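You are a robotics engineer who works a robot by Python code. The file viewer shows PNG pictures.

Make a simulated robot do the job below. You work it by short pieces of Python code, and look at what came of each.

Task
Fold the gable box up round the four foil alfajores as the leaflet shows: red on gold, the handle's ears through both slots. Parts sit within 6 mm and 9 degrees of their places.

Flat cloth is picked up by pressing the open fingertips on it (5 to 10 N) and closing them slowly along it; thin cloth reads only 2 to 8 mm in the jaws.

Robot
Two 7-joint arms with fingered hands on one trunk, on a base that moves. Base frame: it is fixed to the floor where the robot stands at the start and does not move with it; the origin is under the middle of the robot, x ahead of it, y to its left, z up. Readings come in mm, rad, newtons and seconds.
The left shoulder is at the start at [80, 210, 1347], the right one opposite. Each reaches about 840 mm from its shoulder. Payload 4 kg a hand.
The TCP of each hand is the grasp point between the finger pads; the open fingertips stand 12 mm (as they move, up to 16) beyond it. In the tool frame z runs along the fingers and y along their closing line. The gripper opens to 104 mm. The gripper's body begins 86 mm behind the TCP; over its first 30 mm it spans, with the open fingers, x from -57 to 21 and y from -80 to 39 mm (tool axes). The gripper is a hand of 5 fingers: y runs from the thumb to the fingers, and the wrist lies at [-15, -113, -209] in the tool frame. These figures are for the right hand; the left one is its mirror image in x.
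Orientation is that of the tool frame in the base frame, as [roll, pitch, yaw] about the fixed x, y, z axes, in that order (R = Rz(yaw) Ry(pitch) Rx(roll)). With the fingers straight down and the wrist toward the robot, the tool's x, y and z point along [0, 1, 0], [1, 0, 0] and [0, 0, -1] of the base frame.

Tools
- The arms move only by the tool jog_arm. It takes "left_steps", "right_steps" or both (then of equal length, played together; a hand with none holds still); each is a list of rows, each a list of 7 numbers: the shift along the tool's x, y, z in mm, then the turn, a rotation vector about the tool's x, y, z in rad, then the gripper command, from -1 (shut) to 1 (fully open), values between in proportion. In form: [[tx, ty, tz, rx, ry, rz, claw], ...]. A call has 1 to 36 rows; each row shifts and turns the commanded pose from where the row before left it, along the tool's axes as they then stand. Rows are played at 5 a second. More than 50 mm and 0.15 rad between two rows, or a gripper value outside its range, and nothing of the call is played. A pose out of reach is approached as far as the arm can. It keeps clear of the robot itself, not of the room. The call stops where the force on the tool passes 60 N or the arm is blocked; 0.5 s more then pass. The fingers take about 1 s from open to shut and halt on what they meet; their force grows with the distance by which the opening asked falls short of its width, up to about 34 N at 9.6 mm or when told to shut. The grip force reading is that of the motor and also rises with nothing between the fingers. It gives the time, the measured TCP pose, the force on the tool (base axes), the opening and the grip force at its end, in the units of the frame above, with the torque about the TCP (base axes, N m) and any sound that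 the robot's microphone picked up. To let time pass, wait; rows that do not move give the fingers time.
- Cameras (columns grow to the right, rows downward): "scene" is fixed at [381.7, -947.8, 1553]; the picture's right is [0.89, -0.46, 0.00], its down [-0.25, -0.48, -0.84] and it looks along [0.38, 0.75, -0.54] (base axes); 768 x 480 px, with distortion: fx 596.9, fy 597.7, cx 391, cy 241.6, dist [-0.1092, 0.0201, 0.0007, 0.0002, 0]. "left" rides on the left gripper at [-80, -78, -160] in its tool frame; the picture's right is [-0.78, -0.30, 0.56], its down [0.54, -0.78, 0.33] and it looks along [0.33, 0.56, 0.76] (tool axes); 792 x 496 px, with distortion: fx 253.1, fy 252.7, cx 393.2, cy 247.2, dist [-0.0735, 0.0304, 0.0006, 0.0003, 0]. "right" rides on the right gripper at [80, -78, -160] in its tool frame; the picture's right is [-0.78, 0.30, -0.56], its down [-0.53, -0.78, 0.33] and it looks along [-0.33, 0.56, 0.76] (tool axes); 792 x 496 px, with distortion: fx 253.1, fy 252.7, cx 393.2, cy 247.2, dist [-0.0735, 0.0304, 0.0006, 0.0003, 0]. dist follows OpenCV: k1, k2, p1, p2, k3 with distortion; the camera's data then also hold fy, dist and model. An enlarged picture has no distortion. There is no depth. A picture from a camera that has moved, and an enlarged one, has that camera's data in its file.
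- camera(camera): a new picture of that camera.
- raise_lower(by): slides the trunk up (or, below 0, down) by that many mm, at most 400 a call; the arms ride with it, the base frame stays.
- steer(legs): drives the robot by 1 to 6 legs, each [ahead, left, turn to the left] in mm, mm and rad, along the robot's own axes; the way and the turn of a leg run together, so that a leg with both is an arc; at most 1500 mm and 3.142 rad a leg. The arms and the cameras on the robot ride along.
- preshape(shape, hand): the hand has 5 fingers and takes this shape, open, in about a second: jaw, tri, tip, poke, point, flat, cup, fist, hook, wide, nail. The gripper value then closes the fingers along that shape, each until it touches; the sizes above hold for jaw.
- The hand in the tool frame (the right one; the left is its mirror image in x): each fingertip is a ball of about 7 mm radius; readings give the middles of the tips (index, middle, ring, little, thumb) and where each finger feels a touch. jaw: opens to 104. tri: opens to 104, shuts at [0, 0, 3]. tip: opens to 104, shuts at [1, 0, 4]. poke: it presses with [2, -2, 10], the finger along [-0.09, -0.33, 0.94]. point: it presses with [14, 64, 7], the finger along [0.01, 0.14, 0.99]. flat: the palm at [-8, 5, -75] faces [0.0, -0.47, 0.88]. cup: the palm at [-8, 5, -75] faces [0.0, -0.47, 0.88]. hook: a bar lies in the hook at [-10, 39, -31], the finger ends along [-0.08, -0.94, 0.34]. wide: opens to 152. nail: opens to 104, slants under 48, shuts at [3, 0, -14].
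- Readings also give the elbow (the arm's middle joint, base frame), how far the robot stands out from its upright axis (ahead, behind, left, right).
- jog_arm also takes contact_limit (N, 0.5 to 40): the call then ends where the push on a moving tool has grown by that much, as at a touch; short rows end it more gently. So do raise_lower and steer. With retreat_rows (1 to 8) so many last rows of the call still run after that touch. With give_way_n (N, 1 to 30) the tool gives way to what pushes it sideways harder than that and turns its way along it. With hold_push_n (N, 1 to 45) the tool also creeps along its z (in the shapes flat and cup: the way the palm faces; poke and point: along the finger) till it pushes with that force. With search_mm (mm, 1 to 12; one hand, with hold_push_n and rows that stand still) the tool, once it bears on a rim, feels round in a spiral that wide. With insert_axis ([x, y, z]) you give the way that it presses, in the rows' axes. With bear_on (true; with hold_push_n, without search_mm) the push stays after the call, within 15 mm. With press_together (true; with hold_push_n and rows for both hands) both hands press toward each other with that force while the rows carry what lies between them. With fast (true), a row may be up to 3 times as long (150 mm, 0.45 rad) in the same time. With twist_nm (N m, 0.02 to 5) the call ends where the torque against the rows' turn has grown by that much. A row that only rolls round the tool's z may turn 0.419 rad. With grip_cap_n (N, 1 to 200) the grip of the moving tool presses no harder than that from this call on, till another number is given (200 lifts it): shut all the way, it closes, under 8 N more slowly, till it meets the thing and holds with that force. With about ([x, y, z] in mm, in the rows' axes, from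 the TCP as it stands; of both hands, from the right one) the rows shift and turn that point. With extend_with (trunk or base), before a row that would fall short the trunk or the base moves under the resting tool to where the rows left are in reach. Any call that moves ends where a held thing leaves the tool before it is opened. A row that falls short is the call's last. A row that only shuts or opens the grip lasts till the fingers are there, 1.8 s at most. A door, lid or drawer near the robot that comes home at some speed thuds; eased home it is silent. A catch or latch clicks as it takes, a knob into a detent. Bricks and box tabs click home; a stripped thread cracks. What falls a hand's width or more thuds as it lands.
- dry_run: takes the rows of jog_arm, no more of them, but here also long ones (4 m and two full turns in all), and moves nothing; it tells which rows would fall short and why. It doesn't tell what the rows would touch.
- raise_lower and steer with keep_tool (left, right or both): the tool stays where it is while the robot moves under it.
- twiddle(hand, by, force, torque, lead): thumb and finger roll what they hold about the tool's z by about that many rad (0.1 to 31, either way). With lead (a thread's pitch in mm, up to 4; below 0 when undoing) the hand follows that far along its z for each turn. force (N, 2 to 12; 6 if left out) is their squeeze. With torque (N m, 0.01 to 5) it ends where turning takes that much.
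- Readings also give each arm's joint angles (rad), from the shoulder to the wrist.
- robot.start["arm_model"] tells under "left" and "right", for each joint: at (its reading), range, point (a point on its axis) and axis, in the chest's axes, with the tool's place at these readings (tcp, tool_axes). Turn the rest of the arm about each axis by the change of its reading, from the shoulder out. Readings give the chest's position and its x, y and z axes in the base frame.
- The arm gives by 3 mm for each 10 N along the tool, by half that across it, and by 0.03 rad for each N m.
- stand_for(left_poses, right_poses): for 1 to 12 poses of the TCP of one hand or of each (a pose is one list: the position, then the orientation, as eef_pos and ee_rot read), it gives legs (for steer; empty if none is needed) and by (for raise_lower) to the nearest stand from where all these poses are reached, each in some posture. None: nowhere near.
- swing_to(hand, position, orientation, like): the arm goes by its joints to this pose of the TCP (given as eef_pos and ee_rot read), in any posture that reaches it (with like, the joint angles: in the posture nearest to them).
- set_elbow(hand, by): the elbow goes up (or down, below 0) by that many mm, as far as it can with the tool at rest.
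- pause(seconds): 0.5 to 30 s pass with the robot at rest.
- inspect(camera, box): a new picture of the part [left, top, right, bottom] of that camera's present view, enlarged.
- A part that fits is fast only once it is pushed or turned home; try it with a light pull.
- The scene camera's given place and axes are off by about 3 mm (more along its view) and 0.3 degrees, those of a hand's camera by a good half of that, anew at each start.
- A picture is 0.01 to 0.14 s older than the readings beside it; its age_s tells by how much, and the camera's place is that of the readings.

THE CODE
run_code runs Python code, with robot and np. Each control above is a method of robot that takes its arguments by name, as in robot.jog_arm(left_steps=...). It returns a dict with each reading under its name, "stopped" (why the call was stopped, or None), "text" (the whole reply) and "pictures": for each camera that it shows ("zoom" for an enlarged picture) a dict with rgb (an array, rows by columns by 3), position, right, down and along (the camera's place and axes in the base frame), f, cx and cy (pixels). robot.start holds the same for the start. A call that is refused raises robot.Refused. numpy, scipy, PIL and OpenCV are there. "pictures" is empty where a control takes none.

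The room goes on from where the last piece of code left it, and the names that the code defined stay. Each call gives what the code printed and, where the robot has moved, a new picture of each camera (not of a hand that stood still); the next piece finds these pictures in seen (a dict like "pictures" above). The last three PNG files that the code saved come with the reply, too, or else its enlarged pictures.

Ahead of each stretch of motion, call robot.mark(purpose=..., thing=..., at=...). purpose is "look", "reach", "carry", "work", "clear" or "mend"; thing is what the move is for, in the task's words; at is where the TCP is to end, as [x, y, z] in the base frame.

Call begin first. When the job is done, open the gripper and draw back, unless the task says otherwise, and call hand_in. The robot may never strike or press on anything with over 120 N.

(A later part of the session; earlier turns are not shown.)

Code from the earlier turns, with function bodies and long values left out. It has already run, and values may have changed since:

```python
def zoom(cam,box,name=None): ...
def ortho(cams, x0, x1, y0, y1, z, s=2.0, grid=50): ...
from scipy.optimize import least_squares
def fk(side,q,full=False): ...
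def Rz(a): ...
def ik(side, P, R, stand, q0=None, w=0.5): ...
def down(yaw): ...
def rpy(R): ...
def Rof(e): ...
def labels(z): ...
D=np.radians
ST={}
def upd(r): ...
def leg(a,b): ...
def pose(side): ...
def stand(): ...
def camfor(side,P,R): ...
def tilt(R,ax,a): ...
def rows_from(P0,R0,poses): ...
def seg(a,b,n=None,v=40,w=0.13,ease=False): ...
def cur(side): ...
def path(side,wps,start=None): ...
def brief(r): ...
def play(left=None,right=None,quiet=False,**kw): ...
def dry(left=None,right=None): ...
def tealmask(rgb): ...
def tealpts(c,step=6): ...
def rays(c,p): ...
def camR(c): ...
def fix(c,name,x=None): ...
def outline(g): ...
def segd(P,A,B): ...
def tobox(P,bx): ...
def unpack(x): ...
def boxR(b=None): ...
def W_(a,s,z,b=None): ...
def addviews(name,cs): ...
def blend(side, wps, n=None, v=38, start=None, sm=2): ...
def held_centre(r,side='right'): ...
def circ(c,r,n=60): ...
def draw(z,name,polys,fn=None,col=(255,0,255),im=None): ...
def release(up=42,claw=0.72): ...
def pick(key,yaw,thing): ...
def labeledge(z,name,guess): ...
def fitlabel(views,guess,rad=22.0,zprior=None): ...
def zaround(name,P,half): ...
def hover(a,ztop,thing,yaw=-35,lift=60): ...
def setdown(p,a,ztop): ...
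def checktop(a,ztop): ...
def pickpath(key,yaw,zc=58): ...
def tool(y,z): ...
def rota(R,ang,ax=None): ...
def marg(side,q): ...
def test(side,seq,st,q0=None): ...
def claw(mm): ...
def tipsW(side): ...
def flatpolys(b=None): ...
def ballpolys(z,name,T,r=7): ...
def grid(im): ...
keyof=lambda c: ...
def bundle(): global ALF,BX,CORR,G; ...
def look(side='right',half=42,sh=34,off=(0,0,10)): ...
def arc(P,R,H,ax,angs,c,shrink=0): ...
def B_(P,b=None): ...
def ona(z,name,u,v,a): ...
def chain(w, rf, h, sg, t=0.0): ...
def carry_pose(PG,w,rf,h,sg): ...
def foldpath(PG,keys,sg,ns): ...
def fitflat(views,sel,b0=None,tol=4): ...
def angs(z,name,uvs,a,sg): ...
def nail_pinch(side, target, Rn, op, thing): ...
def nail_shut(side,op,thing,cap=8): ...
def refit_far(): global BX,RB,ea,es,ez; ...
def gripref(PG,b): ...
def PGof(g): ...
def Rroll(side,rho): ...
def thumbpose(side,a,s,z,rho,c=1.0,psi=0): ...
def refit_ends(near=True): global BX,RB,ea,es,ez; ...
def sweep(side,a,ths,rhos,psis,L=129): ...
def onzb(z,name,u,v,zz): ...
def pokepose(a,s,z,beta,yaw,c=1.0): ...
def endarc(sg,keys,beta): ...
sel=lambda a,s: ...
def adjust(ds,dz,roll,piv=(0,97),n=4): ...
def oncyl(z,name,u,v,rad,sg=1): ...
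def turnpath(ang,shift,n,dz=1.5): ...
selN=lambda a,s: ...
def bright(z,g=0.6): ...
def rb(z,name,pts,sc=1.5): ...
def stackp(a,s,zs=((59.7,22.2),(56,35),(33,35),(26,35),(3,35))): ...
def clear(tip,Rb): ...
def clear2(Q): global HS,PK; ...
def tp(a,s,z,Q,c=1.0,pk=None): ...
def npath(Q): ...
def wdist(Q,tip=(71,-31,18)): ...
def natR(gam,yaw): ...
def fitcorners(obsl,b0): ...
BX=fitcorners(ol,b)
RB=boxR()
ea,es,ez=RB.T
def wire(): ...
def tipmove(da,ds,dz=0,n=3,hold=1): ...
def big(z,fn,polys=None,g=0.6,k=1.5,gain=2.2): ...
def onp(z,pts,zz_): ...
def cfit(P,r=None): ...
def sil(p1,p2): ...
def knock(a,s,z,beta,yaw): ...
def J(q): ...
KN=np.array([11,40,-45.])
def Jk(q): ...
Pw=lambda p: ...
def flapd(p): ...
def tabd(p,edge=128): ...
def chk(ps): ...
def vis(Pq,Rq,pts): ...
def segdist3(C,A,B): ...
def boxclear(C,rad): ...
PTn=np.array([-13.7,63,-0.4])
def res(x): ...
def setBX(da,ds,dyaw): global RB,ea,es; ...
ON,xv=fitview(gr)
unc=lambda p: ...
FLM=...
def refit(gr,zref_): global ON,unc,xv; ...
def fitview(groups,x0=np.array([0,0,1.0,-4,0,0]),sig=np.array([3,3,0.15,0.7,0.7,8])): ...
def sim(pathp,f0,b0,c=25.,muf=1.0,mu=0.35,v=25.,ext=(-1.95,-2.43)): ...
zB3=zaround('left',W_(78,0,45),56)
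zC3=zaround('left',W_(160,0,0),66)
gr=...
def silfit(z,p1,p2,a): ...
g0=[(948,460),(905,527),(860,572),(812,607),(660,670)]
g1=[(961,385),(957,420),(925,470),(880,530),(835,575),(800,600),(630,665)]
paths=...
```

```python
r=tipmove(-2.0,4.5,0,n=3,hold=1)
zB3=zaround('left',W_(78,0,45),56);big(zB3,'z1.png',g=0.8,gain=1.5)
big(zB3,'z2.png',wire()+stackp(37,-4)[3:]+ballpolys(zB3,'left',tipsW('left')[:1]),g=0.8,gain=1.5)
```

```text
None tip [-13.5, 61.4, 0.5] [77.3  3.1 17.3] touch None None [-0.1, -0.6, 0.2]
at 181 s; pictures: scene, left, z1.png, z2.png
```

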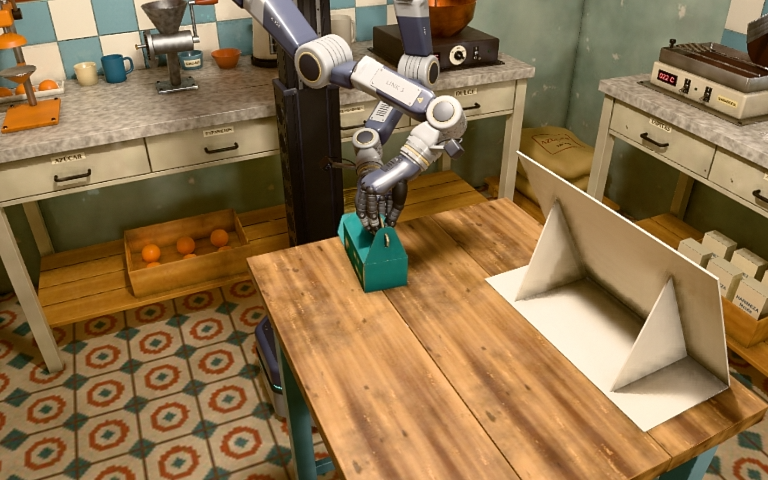

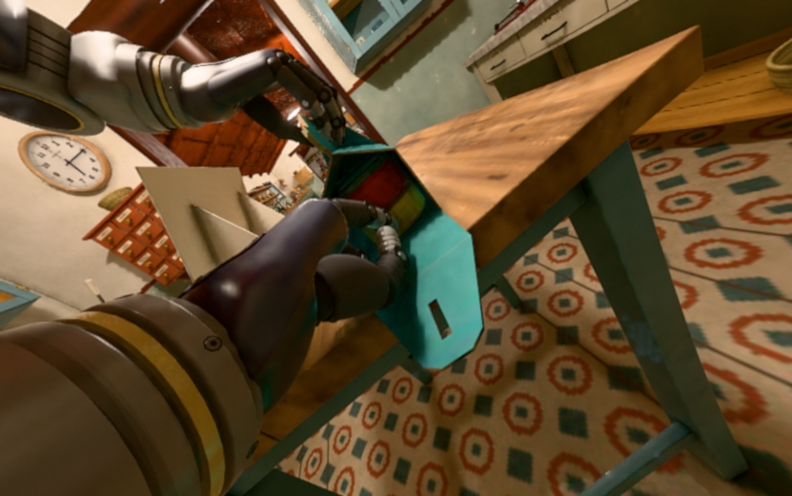

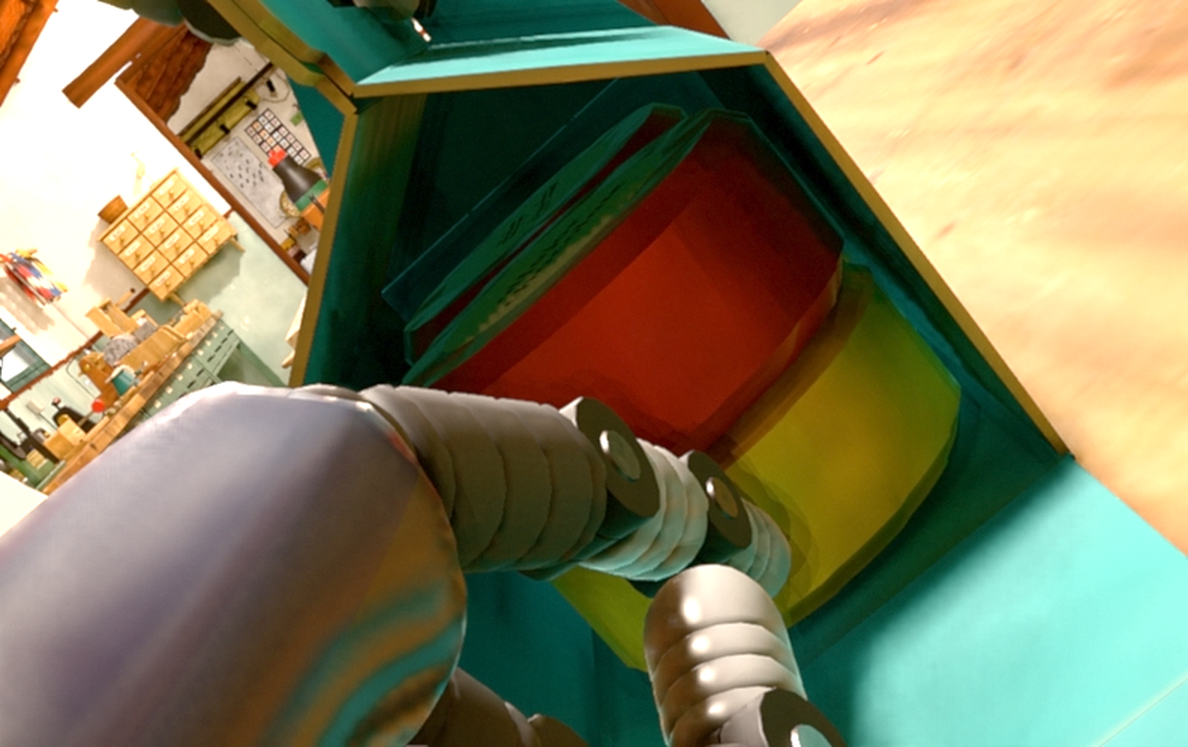

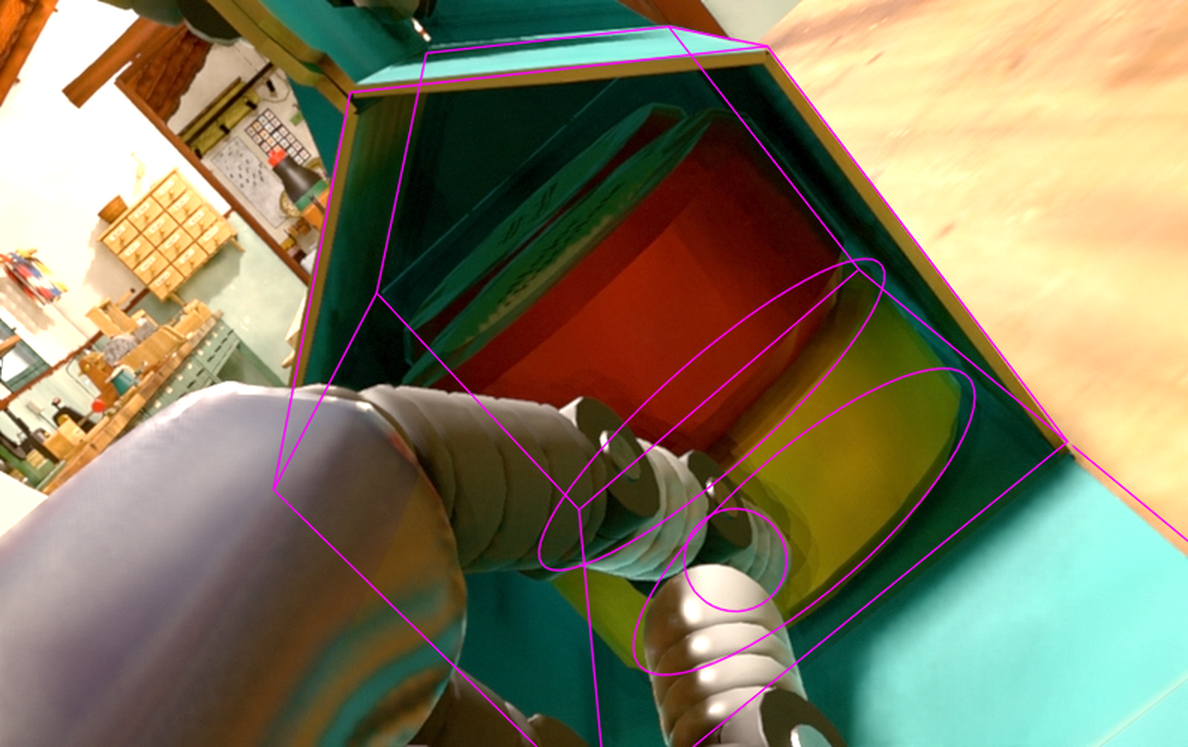

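```python
FV=dict(x0=np.array([0,0,1.2,-2.4,0,0]),sig=np.array([1.5,3,1.5,2,1.5,3]))
gr=[(zB3,(1068,457),(80,-41.7,0),''),(zB3,(766,58),(77.7,-41.7,64.85),'lean'),(zB3,(357,91),(77.7,-1.5,92.7),'apex'),(zB3,(352,113),(77.7,0.5,92.7),'apex')]
ON,xv=fitview(gr)
print('gold s,R',silfit(zB3,[(880,285),(940,357)],[(565,597),(615,648)],35))
g0=[(946,465),(905,528),(860,572),(810,612)];g1=[(960,390),(955,425),(925,475),(880,535),(830,585),(795,610),(640,668)]
print('bottom z0',cfit(ON(zB3,g0,0),31.5),'rim',cfit(ON(zB3,g1,3.5),34.8))
print('tip',B_(tipsW('left')[0])+xv[:3])
zD=zaround('left',W_(62,-25,20),19);big(zD,'z1.png',g=0.7,gain=2.4)
zE=zaround('left',W_(10,0,58),26);big(zE,'z2.png',g=0.7,gain=2.6)
```

```text
x [-0.1 -1.1  0.8 -2.4 -0.1  0.2 -0.  -0.2 -0.3 -0.1] errs [0.  0.  0.7 0.7]
gold s,R [-3.8 34.8]
bottom z0 (array([33.1, -4.4, 30. ]), np.float64(0.5448363278494952)) rim (array([34. , -3.4, 30. ]), np.float64(1.1585599185879119))
tip [77.2  2.  18.2]
at 181 s; pictures: z1.png, z2.png
```

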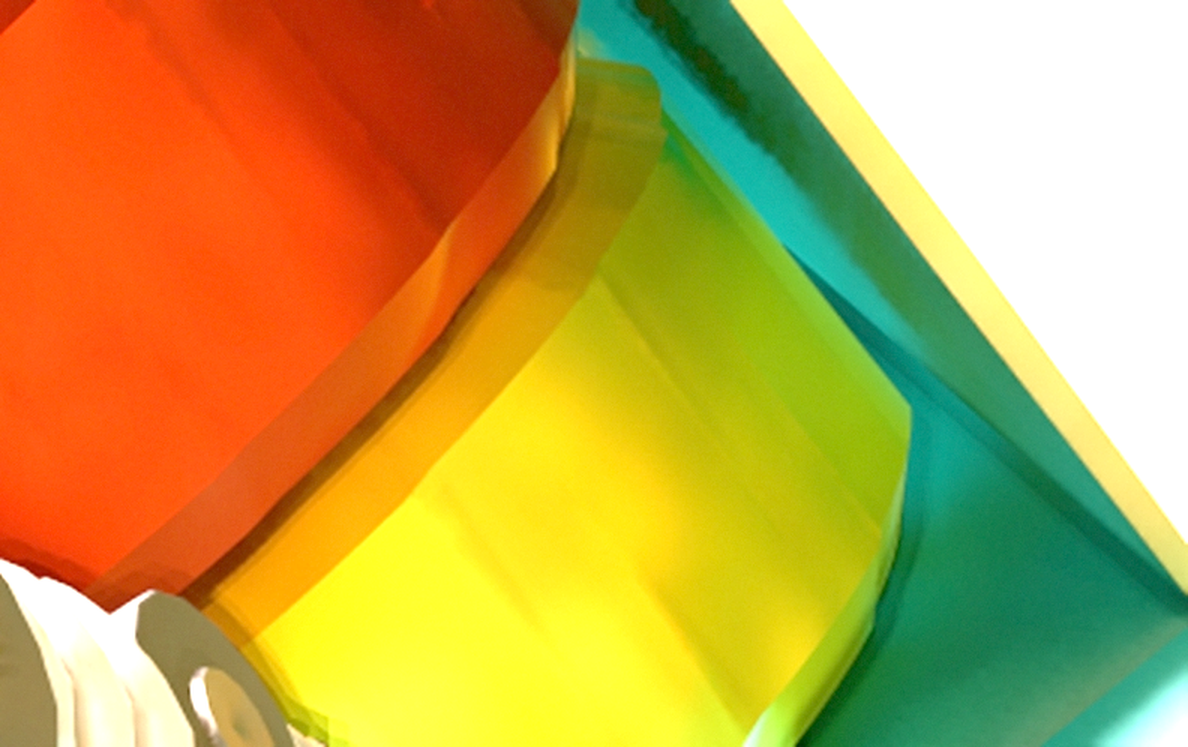

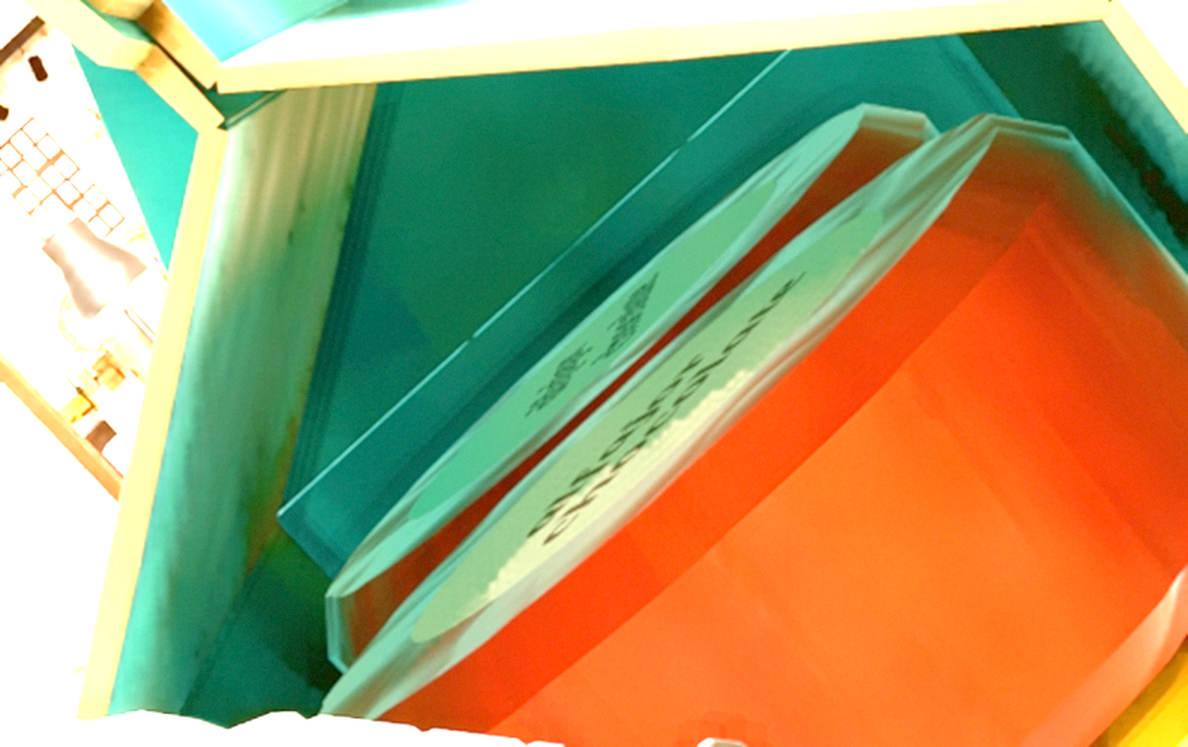

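```python
print('rim',[cfit(ON(zD,[(910,410),(900,490),(880,540),(850,590),(790,680),(750,730)],zb),34.8)[0][:2] for zb in(2.5,3,3.5,4)])
paths={'a':[(67,-30),(67,-21)],'b':[(66.5,-30),(69,-18)],'c':[(66,-30),(70,-16)],'d':[(66,-30),(68,-22),(73,-10)],'e':[(66,-30),(67.5,-23),(71,-14),(74.5,-4)]}
for k,p in paths.items():
    print(k,[list(map(float,sim(p,(fa,-3.8),(fa-69.7,3.9),c,1.0,ext=(0,0)))) for fa in(32.5,34.5) for c in(21,31)])
```

```text
rim [array([28.4, -4.5]), array([29.8, -4.5]), array([31.1, -4.4]), array([32.5, -4.4])]
a [[30.8, 0.2, -39.1, 4.2], [30.9, 0.4, -39.0, 4.4], [32.0, 2.1, -38.0, 4.5], [32.0, 2.2, -37.9, 4.8]]
b [[31.8, 1.5, -38.1, 4.0], [31.9, 1.6, -38.0, 4.1], [32.8, 3.2, -37.2, 4.3], [33.0, 3.6, -36.9, 4.4]]
c [[32.5, 2.8, -37.5, 3.9], [32.5, 2.9, -37.5, 4.0], [32.2, 2.4, -38.3, 4.9], [32.4, 2.8, -38.3, 4.9]]
d [[32.3, 1.4, -37.7, 4.0], [32.3, 1.5, -37.6, 4.0], [32.3, 1.6, -38.3, 4.9], [32.6, 2.2, -38.4, 4.9]]
e [[32.2, 2.1, -37.8, 4.0], [32.2, 2.3, -37.7, 4.1], [32.1, 2.0, -38.4, 4.9], [32.4, 2.8, -38.4, 5.0]]
at 181 s; pictures: none, as the robot has not moved
```

```python
Rl=pose('left')[1];PTc=np.array(ST['left_fingertips'][0])
w=[tp(82,-4,17,Rl,1.0,PTc),tp(79,-22,17,Rl,1.0,PTc),tp(71,-29,17,Rl,1.0,PTc)]
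psl=blend('left',w,v=11,sm=0.5)
print([B_(p_+Rl@PTc)[:2] for p_,R_,c_ in psl])
robot.mark(purpose='mend',thing='front gold alfajor (slide it to the middle)',at=[float(x) for x in psl[-1][0]])
r=play(left=psl+[psl[-1]],grip_cap_n=1)
print(ST['left_fingertips'][0],B_(tipsW('left')[0]))
zB3=zaround('left',W_(78,0,45),56);big(zB3,'z1.png',g=0.8,gain=1.5)
big(zB3,'z2.png',wire()+stackp(33,-4)[3:]+ballpolys(zB3,'left',tipsW('left')[:1]),g=0.8,gain=1.5)
```

```text
[array([80. , -1.2]), array([81.1, -9.4]), array([ 79.5, -18.3]), array([ 75. , -25.5]), array([ 71., -29.])]
t 182.5 stopped None
  left [820.9, 61.8, 848.0] [2.616, -0.002, -0.365] F [-0.6, 0.1, 0.3] gap 96.0 gf 0.0 el [1139.4, 407.6, 1075.7]
  right [799.2, -107.3, 973.0] [2.975, -0.203, -1.701] F [0.5, 0.8, 0.4] gap 0.1 gf 5.3 el [818.4, 191.4, 1207.3]
  > right_touch: [[6.1, 2.0, 4.0], [-10.2, 1.1, 2.8], [-27.7, 0.5, 0.1], [-44.6, 2.8, -22.2], [0.2, -2.9, 4.5]]
  > left joints allow a turn about the tool's z of: [0.349, -4.538]
[-13.5, 62.7, 0.2] [ 70.1 -30.2  17.2]
at 183 s; pictures: scene, left, z1.png, z2.png
```

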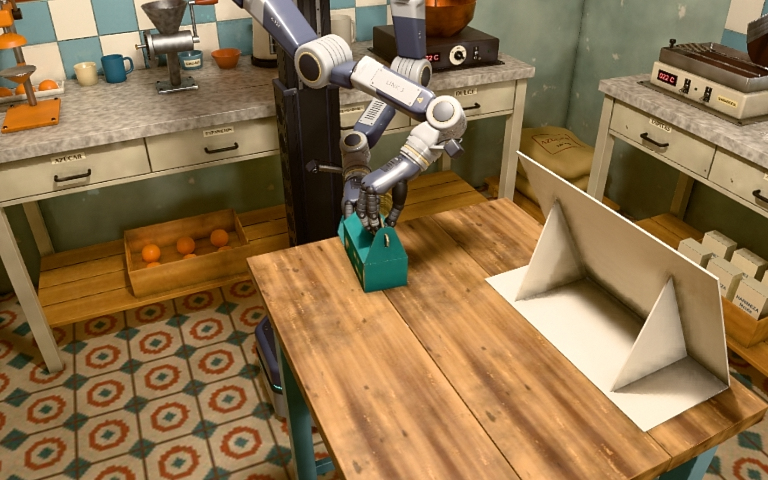

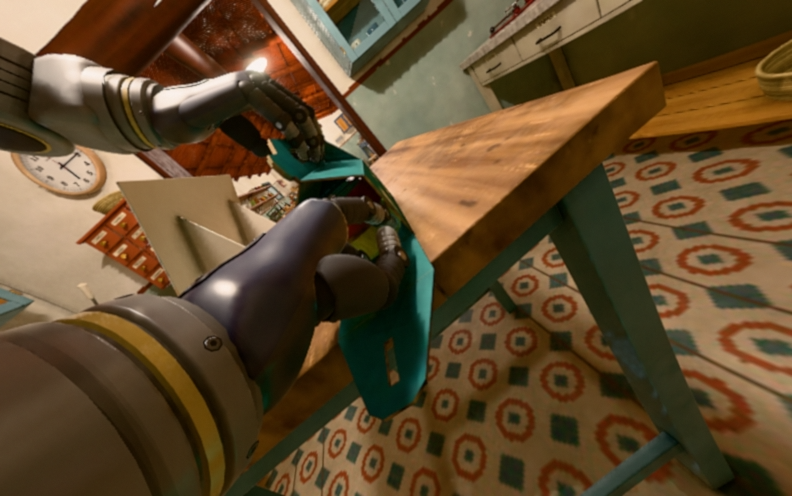

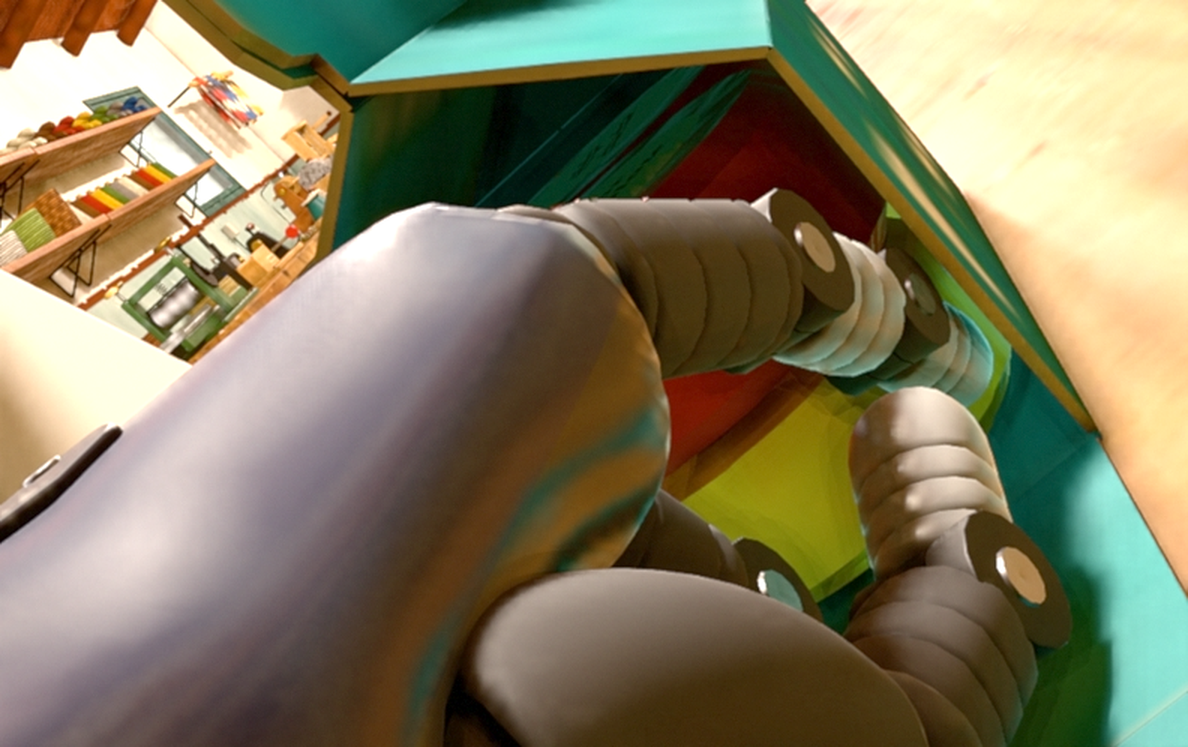

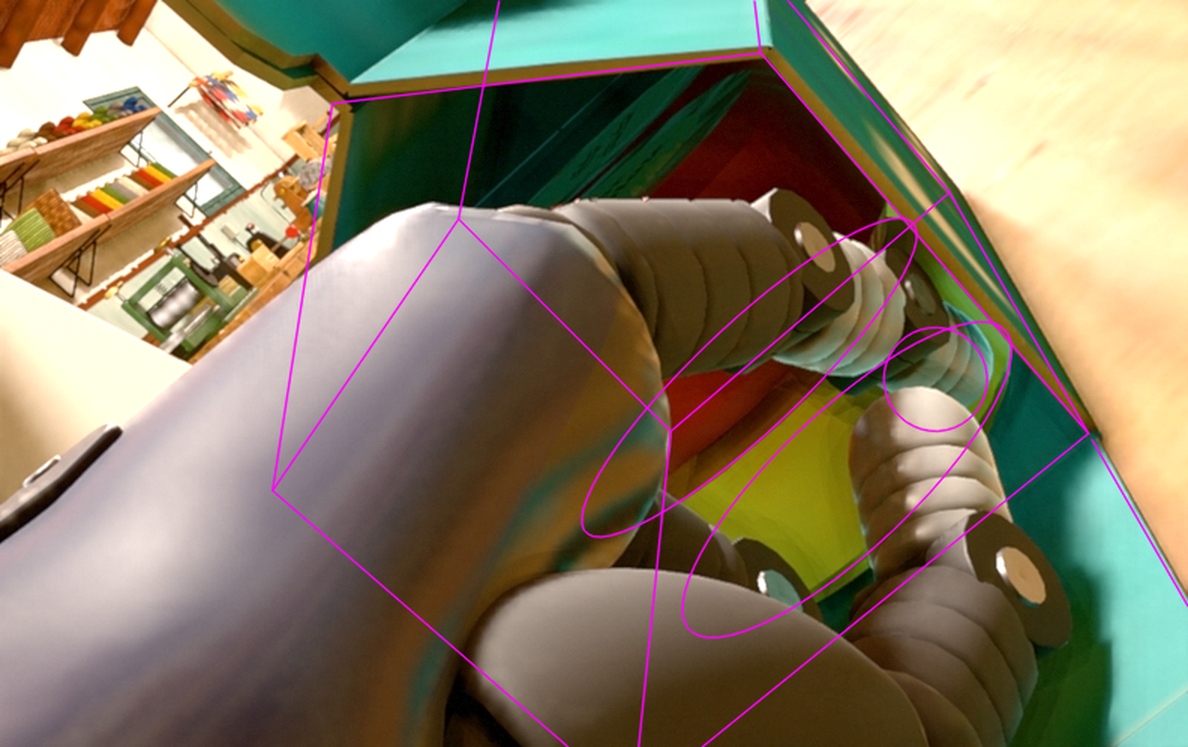

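```python
P,R=pose('left')
psl=path('left',[(P-ea*3.8,R,1.0,dict(n=2)),(P-ea*2.3+es*7,R,1.0,dict(n=4))])
r=play(left=psl+[psl[-1]]*2,grip_cap_n=1)
print(ST['left_fingertips'][0],B_(tipsW('left')[0]),r.get('left_touch'))
zB3=zaround('left',W_(78,0,45),56);big(zB3,'z1.png',g=0.8,gain=1.5)
big(zB3,'z2.png',wire()+stackp(32,0)[3:]+ballpolys(zB3,'left',tipsW('left')[:1]),g=0.8,gain=1.5)
```

```text
t 184.6 stopped None
  left [827.1, 58.4, 848.4] [2.614, -0.004, -0.365] F [-1.2, 1.2, 0.3] gap 0.0 gf 0.1 el [1143.1, 405.3, 1079.5]
  right [799.1, -107.3, 973.0] [2.975, -0.203, -1.701] F [-0.2, -2.0, 0.5] gap 0.1 gf 5.1 el [816.3, 191.8, 1210.6]
  > left_mean force: [-0.49, 1.15, 0.28]
  > left_touch: [[-10.9, 68.9, 5.9], -, -, -, -]
  > right_mean force: [-0.22, -0.53, 0.07]
  > right_touch: [[5.3, 1.4, 3.5], [-11.6, 0.7, 2.9], [-28.0, 0.5, -0.3], [-44.8, 2.2, -21.8], [-0.3, -3.0, 3.9]]
  > left joints allow a turn about the tool's z of: [0.349, -4.538]
[-13.3, 62.4, 1.1] [ 67.7 -23.4  16.7] [[-10.9, 68.9, 5.9], None, None, None, None]
at 185 s; pictures: scene, left, z1.png, z2.png
```

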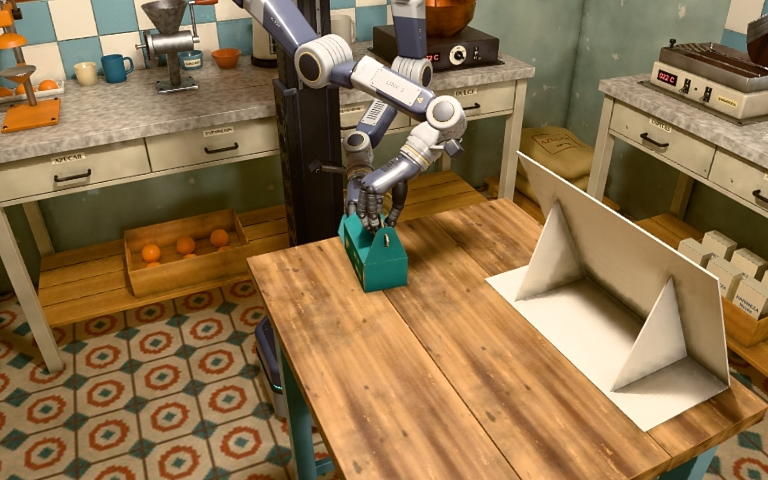

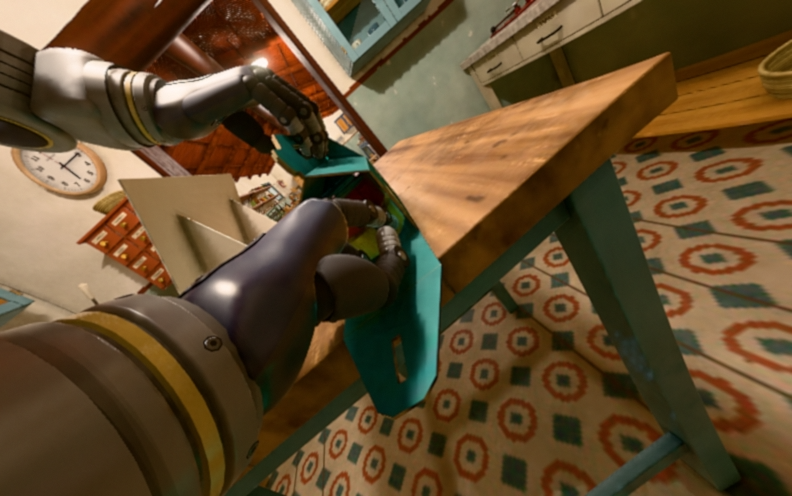

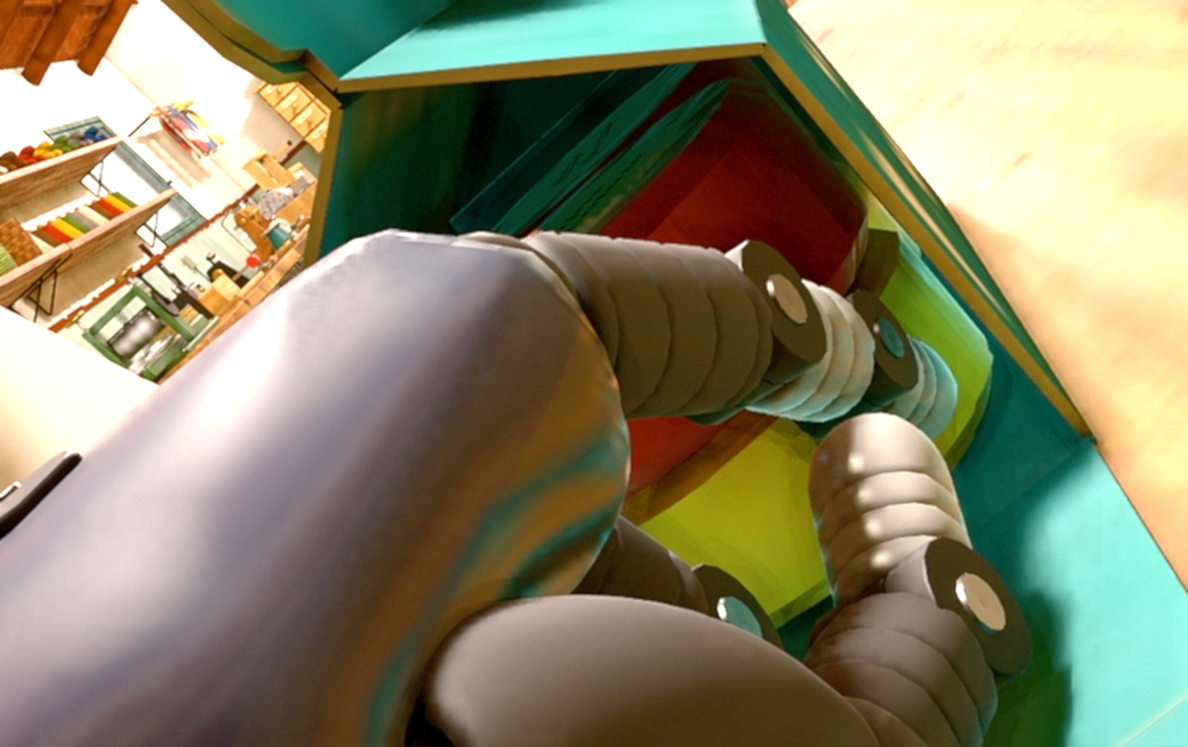

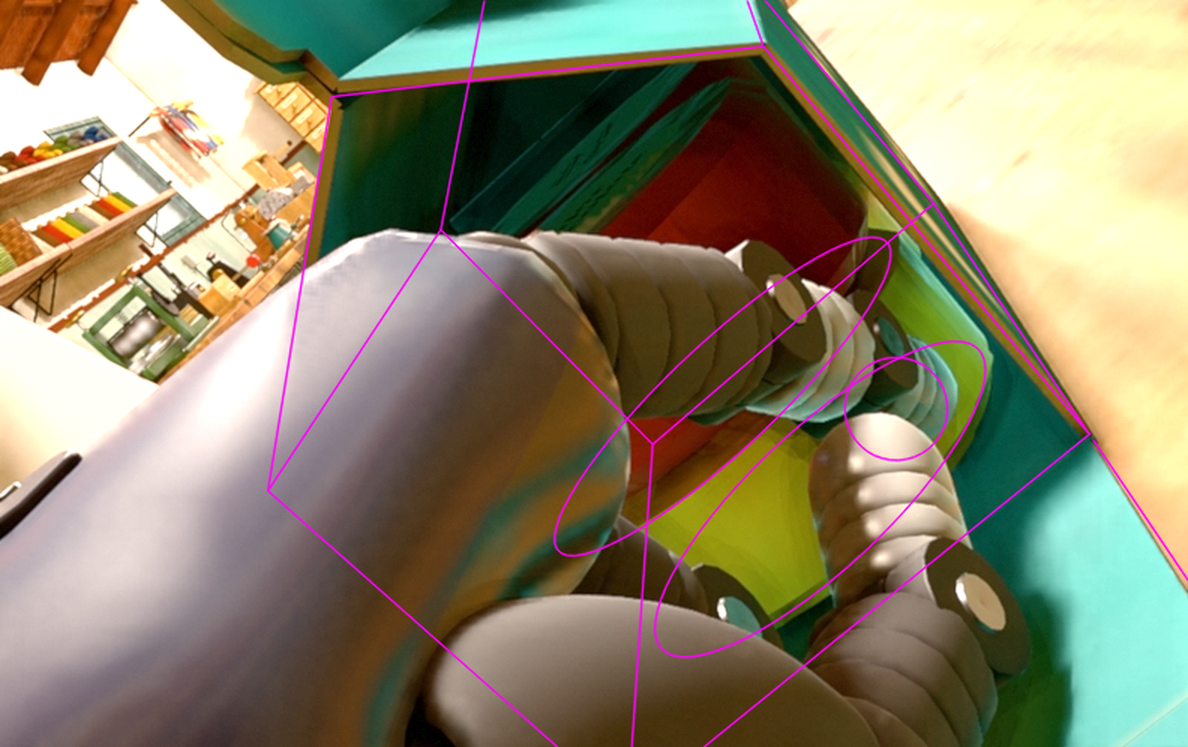

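```python
P,R=pose('left')
w=[(P+ea*22-es*2,R,1.0),(P+ea*36+es*20+ez*12,R,1.0),(W_(160,50,25),R,1.0)]
psl=blend('left',w,v=20,sm=1)
print([B_(p_+R@PTn).round(0) for p_,R_,c_ in psl])
robot.mark(purpose='look',thing='both alfajor stacks in the box',at=[float(x) for x in psl[-1][0]])
r=play(left=psl+[psl[-1]])
zA=zaround('left',W_(8,1,60),17);big(zA,'z1.png',g=0.8,gain=2.0)
zB=zaround('left',W_(76,0,45),52);big(zB,'z2.png',g=0.8,gain=1.4)
zC=zaround('left',W_(152,0,0),66);big(zC,'z3.png',g=1,gain=1.0)
```

```text
[array([ 79., -25.,  18.]), array([ 92., -21.,  21.]), array([101.,  -8.,  28.]), array([106.,   5.,  38.]), array([108.,  17.,  49.]), array([109.,  26.,  57.])]
t 186.2 stopped None
  left [884.4, 91.4, 887.2] [2.616, -0.002, -0.365] F [0.4, -0.8, -0.3] gap 95.9 gf 0.0 el [1224.2, 413.0, 1096.5]
  right [799.2, -107.3, 973.0] [2.975, -0.203, -1.701] F [-1.5, -0.5, 0.2] gap 0.1 gf 4.8 el [816.3, 191.8, 1210.6]
  > right_touch: [[6.2, 1.6, 4.4], [-10.5, 1.1, 3.4], [-27.6, 2.4, 0.0], [-43.9, 2.1, -22.4], [0.6, -2.8, 4.8]]
  > left joints allow a turn about the tool's z of: [0.698, -4.538]
at 186 s; pictures: scene, left, z1.png, z2.png, z3.png
```

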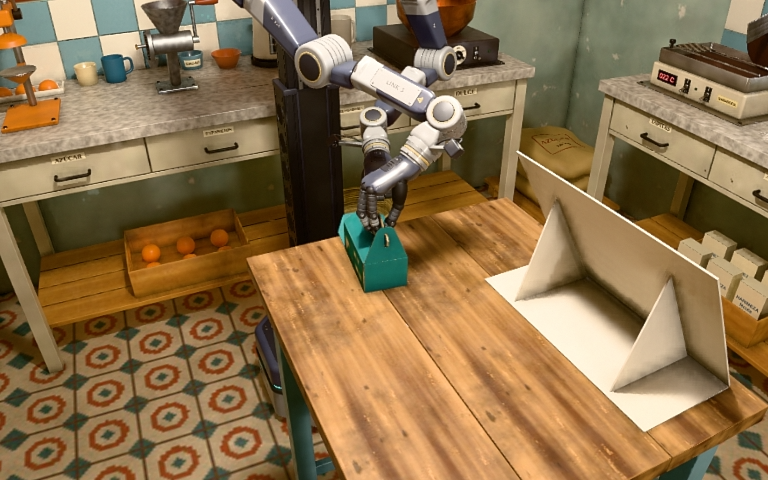

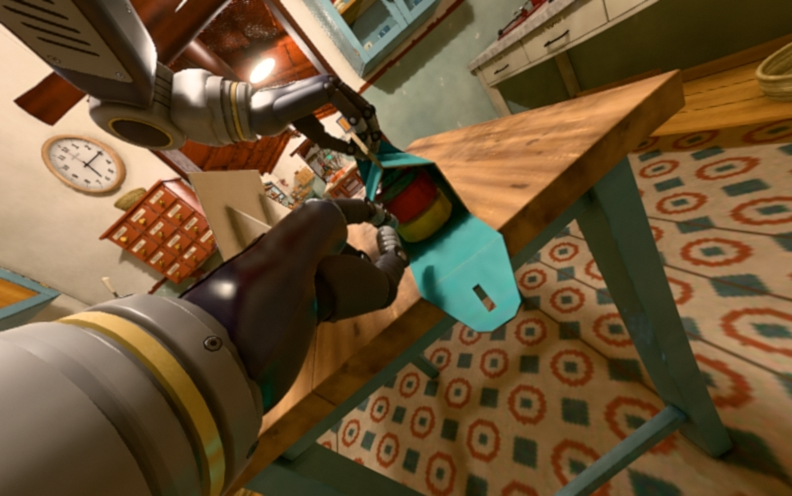

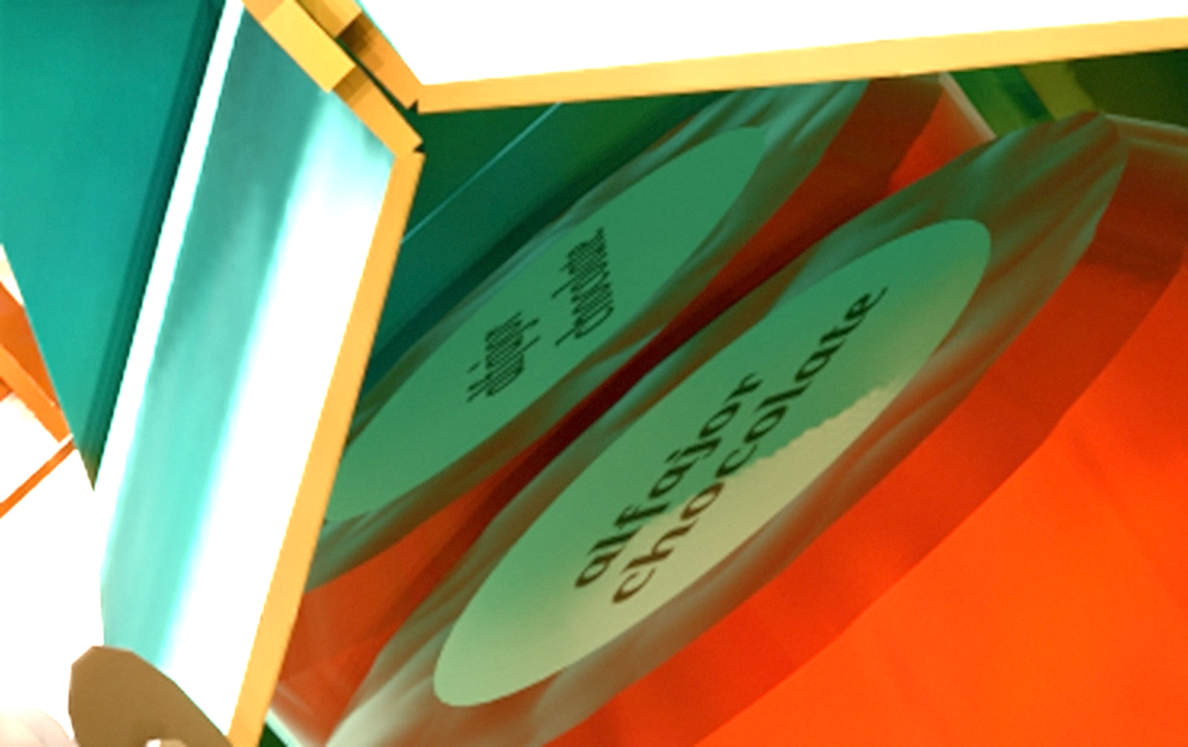

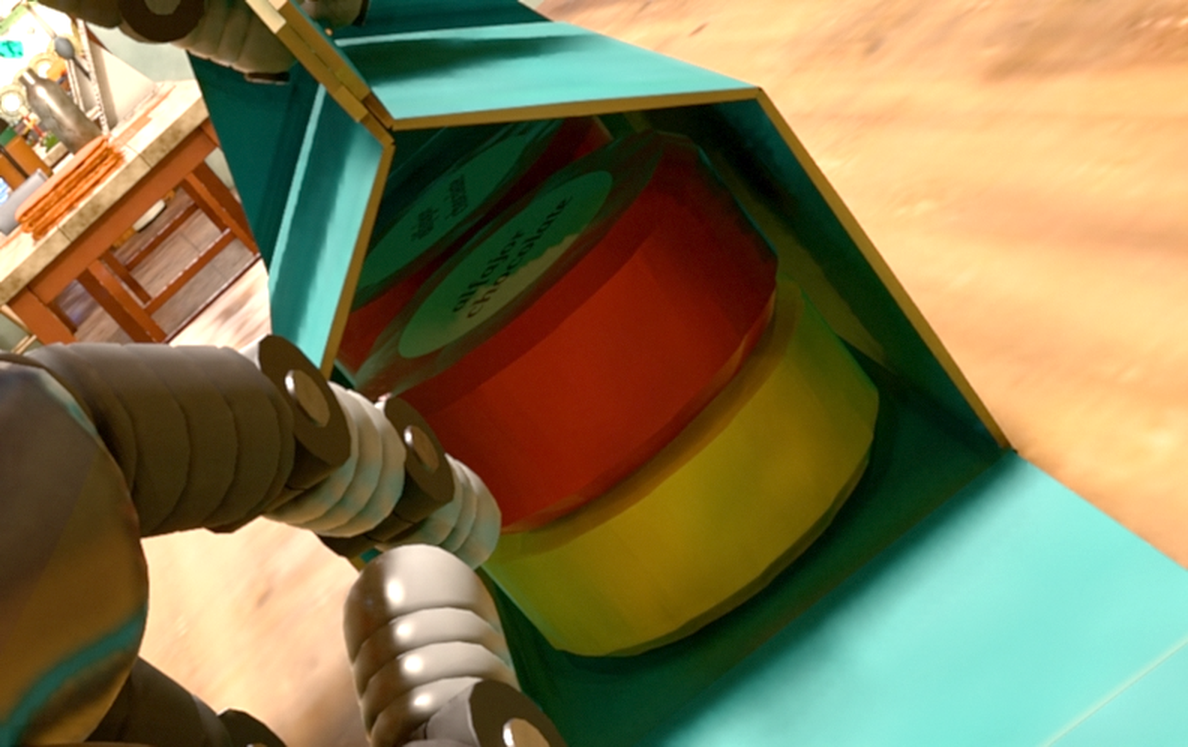

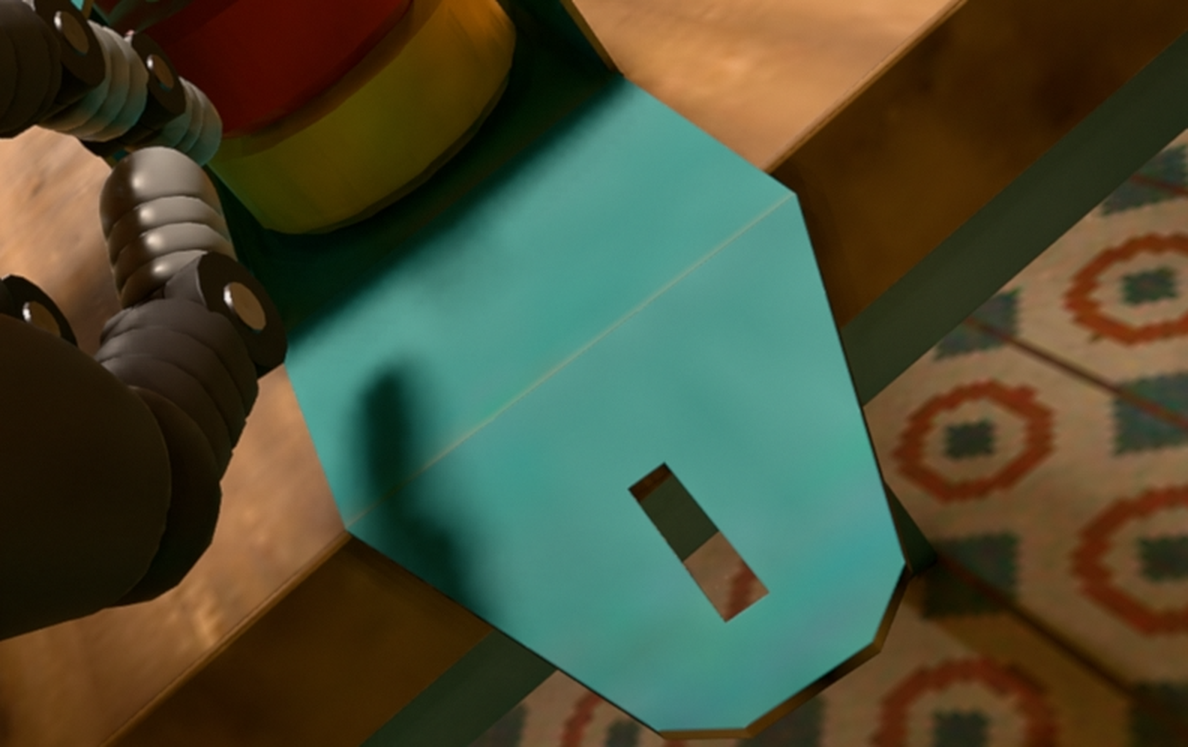

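```python
FV=dict(x0=np.array([0,0,1.0,-3.5,0,0]),sig=np.array([3,3,1.0,2,1.0,8]))
pc=[(796,194),(346,529),(905,563),(873,643),(747,728),(659,731),(665,463),(628,489),(769,592),(727,622),(621,74)]
gr=[(zC,p,(a,s,0),'flap') for p,(a,s) in zip(pc,FLM)]
gr+=[(zB,(1013,452),(80,-41.7,0),''),(zB,(758,93),(77.7,-41.7,64.85),'lean'),(zA,(420,99),(77.7,-1.3,93.3),'apex'),(zA,(408,153),(77.7,1.3,93.3),'apex')]
refit(gr,zB)
lf=[(991,240),(984,272),(948,335),(880,415),(790,510),(700,590),(600,662),(520,699),(465,707),(438,695),(435,668),(460,615),(520,540),(590,468),(680,385),(760,322),(850,258),(915,228),(962,219)]
lb=[(768,133),(752,175),(705,240),(640,308),(560,380),(480,440),(410,487),(345,519),(740,128),(680,152),(620,190),(560,237),(480,305),(420,365),(360,432)]
for zl_ in(59.3,59.7,60.1): print(zl_,'front',cfit(ON(zA,lf,zl_))[0].round(2).tolist(),'back',cfit(ON(zA,lb,zl_))[0].round(2).tolist())
g1=[(878,395),(874,430),(850,475),(810,522),(760,570),(700,615),(640,647),(600,655),(560,650)];g0=[(865,462),(825,525),(770,582),(690,635),(640,654)]
for zb in(3,3.5): print('gold rim',zb,cfit(ON(zB,g1,zb),34.8)[0][:2])
print('gold bottom',cfit(ON(zB,g0,0),31.5)[0][:2])
r1=[(777,262),(768,305),(735,355),(680,410),(620,458),(560,495),(510,520)];r0=[(765,335),(730,380),(660,445),(600,495),(550,523)]
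print('red rim',cfit(ON(zB,r1,33.1),34.8)[0][:2],'red bottom',cfit(ON(zB,r0,29.85),31.5)[0][:2])
big(zB,'z1.png',g=0.8,gain=1.4)
```

```text
x [  0.8  -4.1  -0.5  -3.3  -0.3 -10.7   0.9   0.   -0.3  -0.6] errs [0.4 0.2 0.1 0.3 0.4 0.1 0.3 0.1 0.3 0.2 0.2 0.2 0.2 0.8 0.9]
x [ 0.1  0.3 -0.4 -3.1 -0.3 -0.8  0.8  0.1 -0.2 -0.6] errs [0.4 0.2 0.1 0.2 0.4 0.1 0.3 0.1 0.3 0.2 0.2 0.2 0.2 0.8 0.9]
x [-0.   0.4 -0.4 -3.1 -0.3 -0.1  0.8  0.1 -0.2 -0.6] errs [0.4 0.2 0.1 0.2 0.4 0.1 0.3 0.1 0.3 0.2 0.2 0.2 0.2 0.8 0.9]
[807.4 -59.4 862.1] -10.46 unc [ 72.  -20.1  15.4]
59.3 front [32.2, -0.68, 22.73] back [-41.79, 2.73, 22.59]
59.7 front [33.95, -0.7, 22.6] back [-39.59, 2.7, 22.46]
60.1 front [35.7, -0.71, 22.46] back [-37.4, 2.67, 22.32]
gold rim 3 [31.  -0.7]
gold rim 3.5 [32.  -0.8]
gold bottom [32.9 -0.3]
red rim [32.7 -2. ] red bottom [34.8 -0.8]
at 186 s; pictures: z1.png
```

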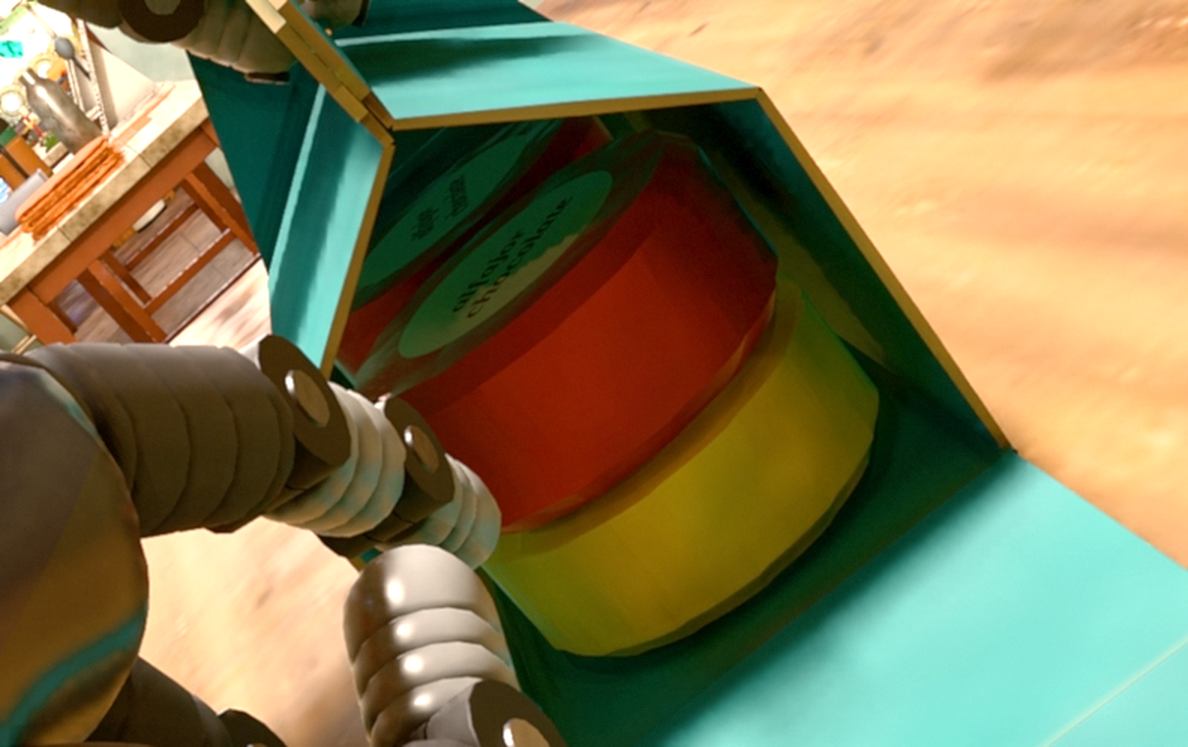

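```python
BXnow=BX.copy();BXt=np.array([806.0,-29.0,862.1,D(-5.5)])
def useBX(b):
    global RB,ea,es
    BX[:]=b;RB=boxR();ea=RB[:,0].copy();es=RB[:,1].copy()
useBX(BXt);st=knock(91+35.5,-1,108.5,73,-3);useBX(BXnow)
psl=blend('left',[st])
for p_,R_,c_ in psl[::2]+[psl[-1]]: print(B_(p_+R_@PTn).round(0),B_(p_+R_@np.array([-12,57,-48])).round(0),B_(p_+R_@np.array([-80,-78,-160])).round(0))
print('elbow',B_(np.array(ST['right_elbow'])),'knuckle',B_(st[0]+st[1]@KN));dry(left=psl)
```

```text
[112.  20.  61.] [139.  30. 100.] [321.  -2. 136.]
[115.   8.  72.] [139.  25. 110.] [318.   5. 165.]
[118.  -6.  84.] [138.  19. 120.] [311.  16. 193.]
[121. -23.  95.] [137.  10. 126.] [302.  30. 215.]
[125. -39. 105.] [137.  -0. 130.] [292.  43. 227.]
[128. -55. 113.] [137. -12. 131.] [283.  54. 231.]
[131. -68. 119.] [138. -22. 131.] [276.  60. 229.]
[131. -68. 119.] [138. -22. 131.] [276.  60. 229.]
elbow [248.7 -36.9 348.5] knuckle [155.6 -18.9 108.5]
every row is in reach
left fingertips at the last pose, as now bent (base frame): [[763.0, 82.0, 982.0], [835.0, 142.0, 976.0], [845.0, 143.0, 963.0], [851.0, 142.0, 952.0], [792.0, 110.0, 994.0]]
at 186 s; pictures: scene
```

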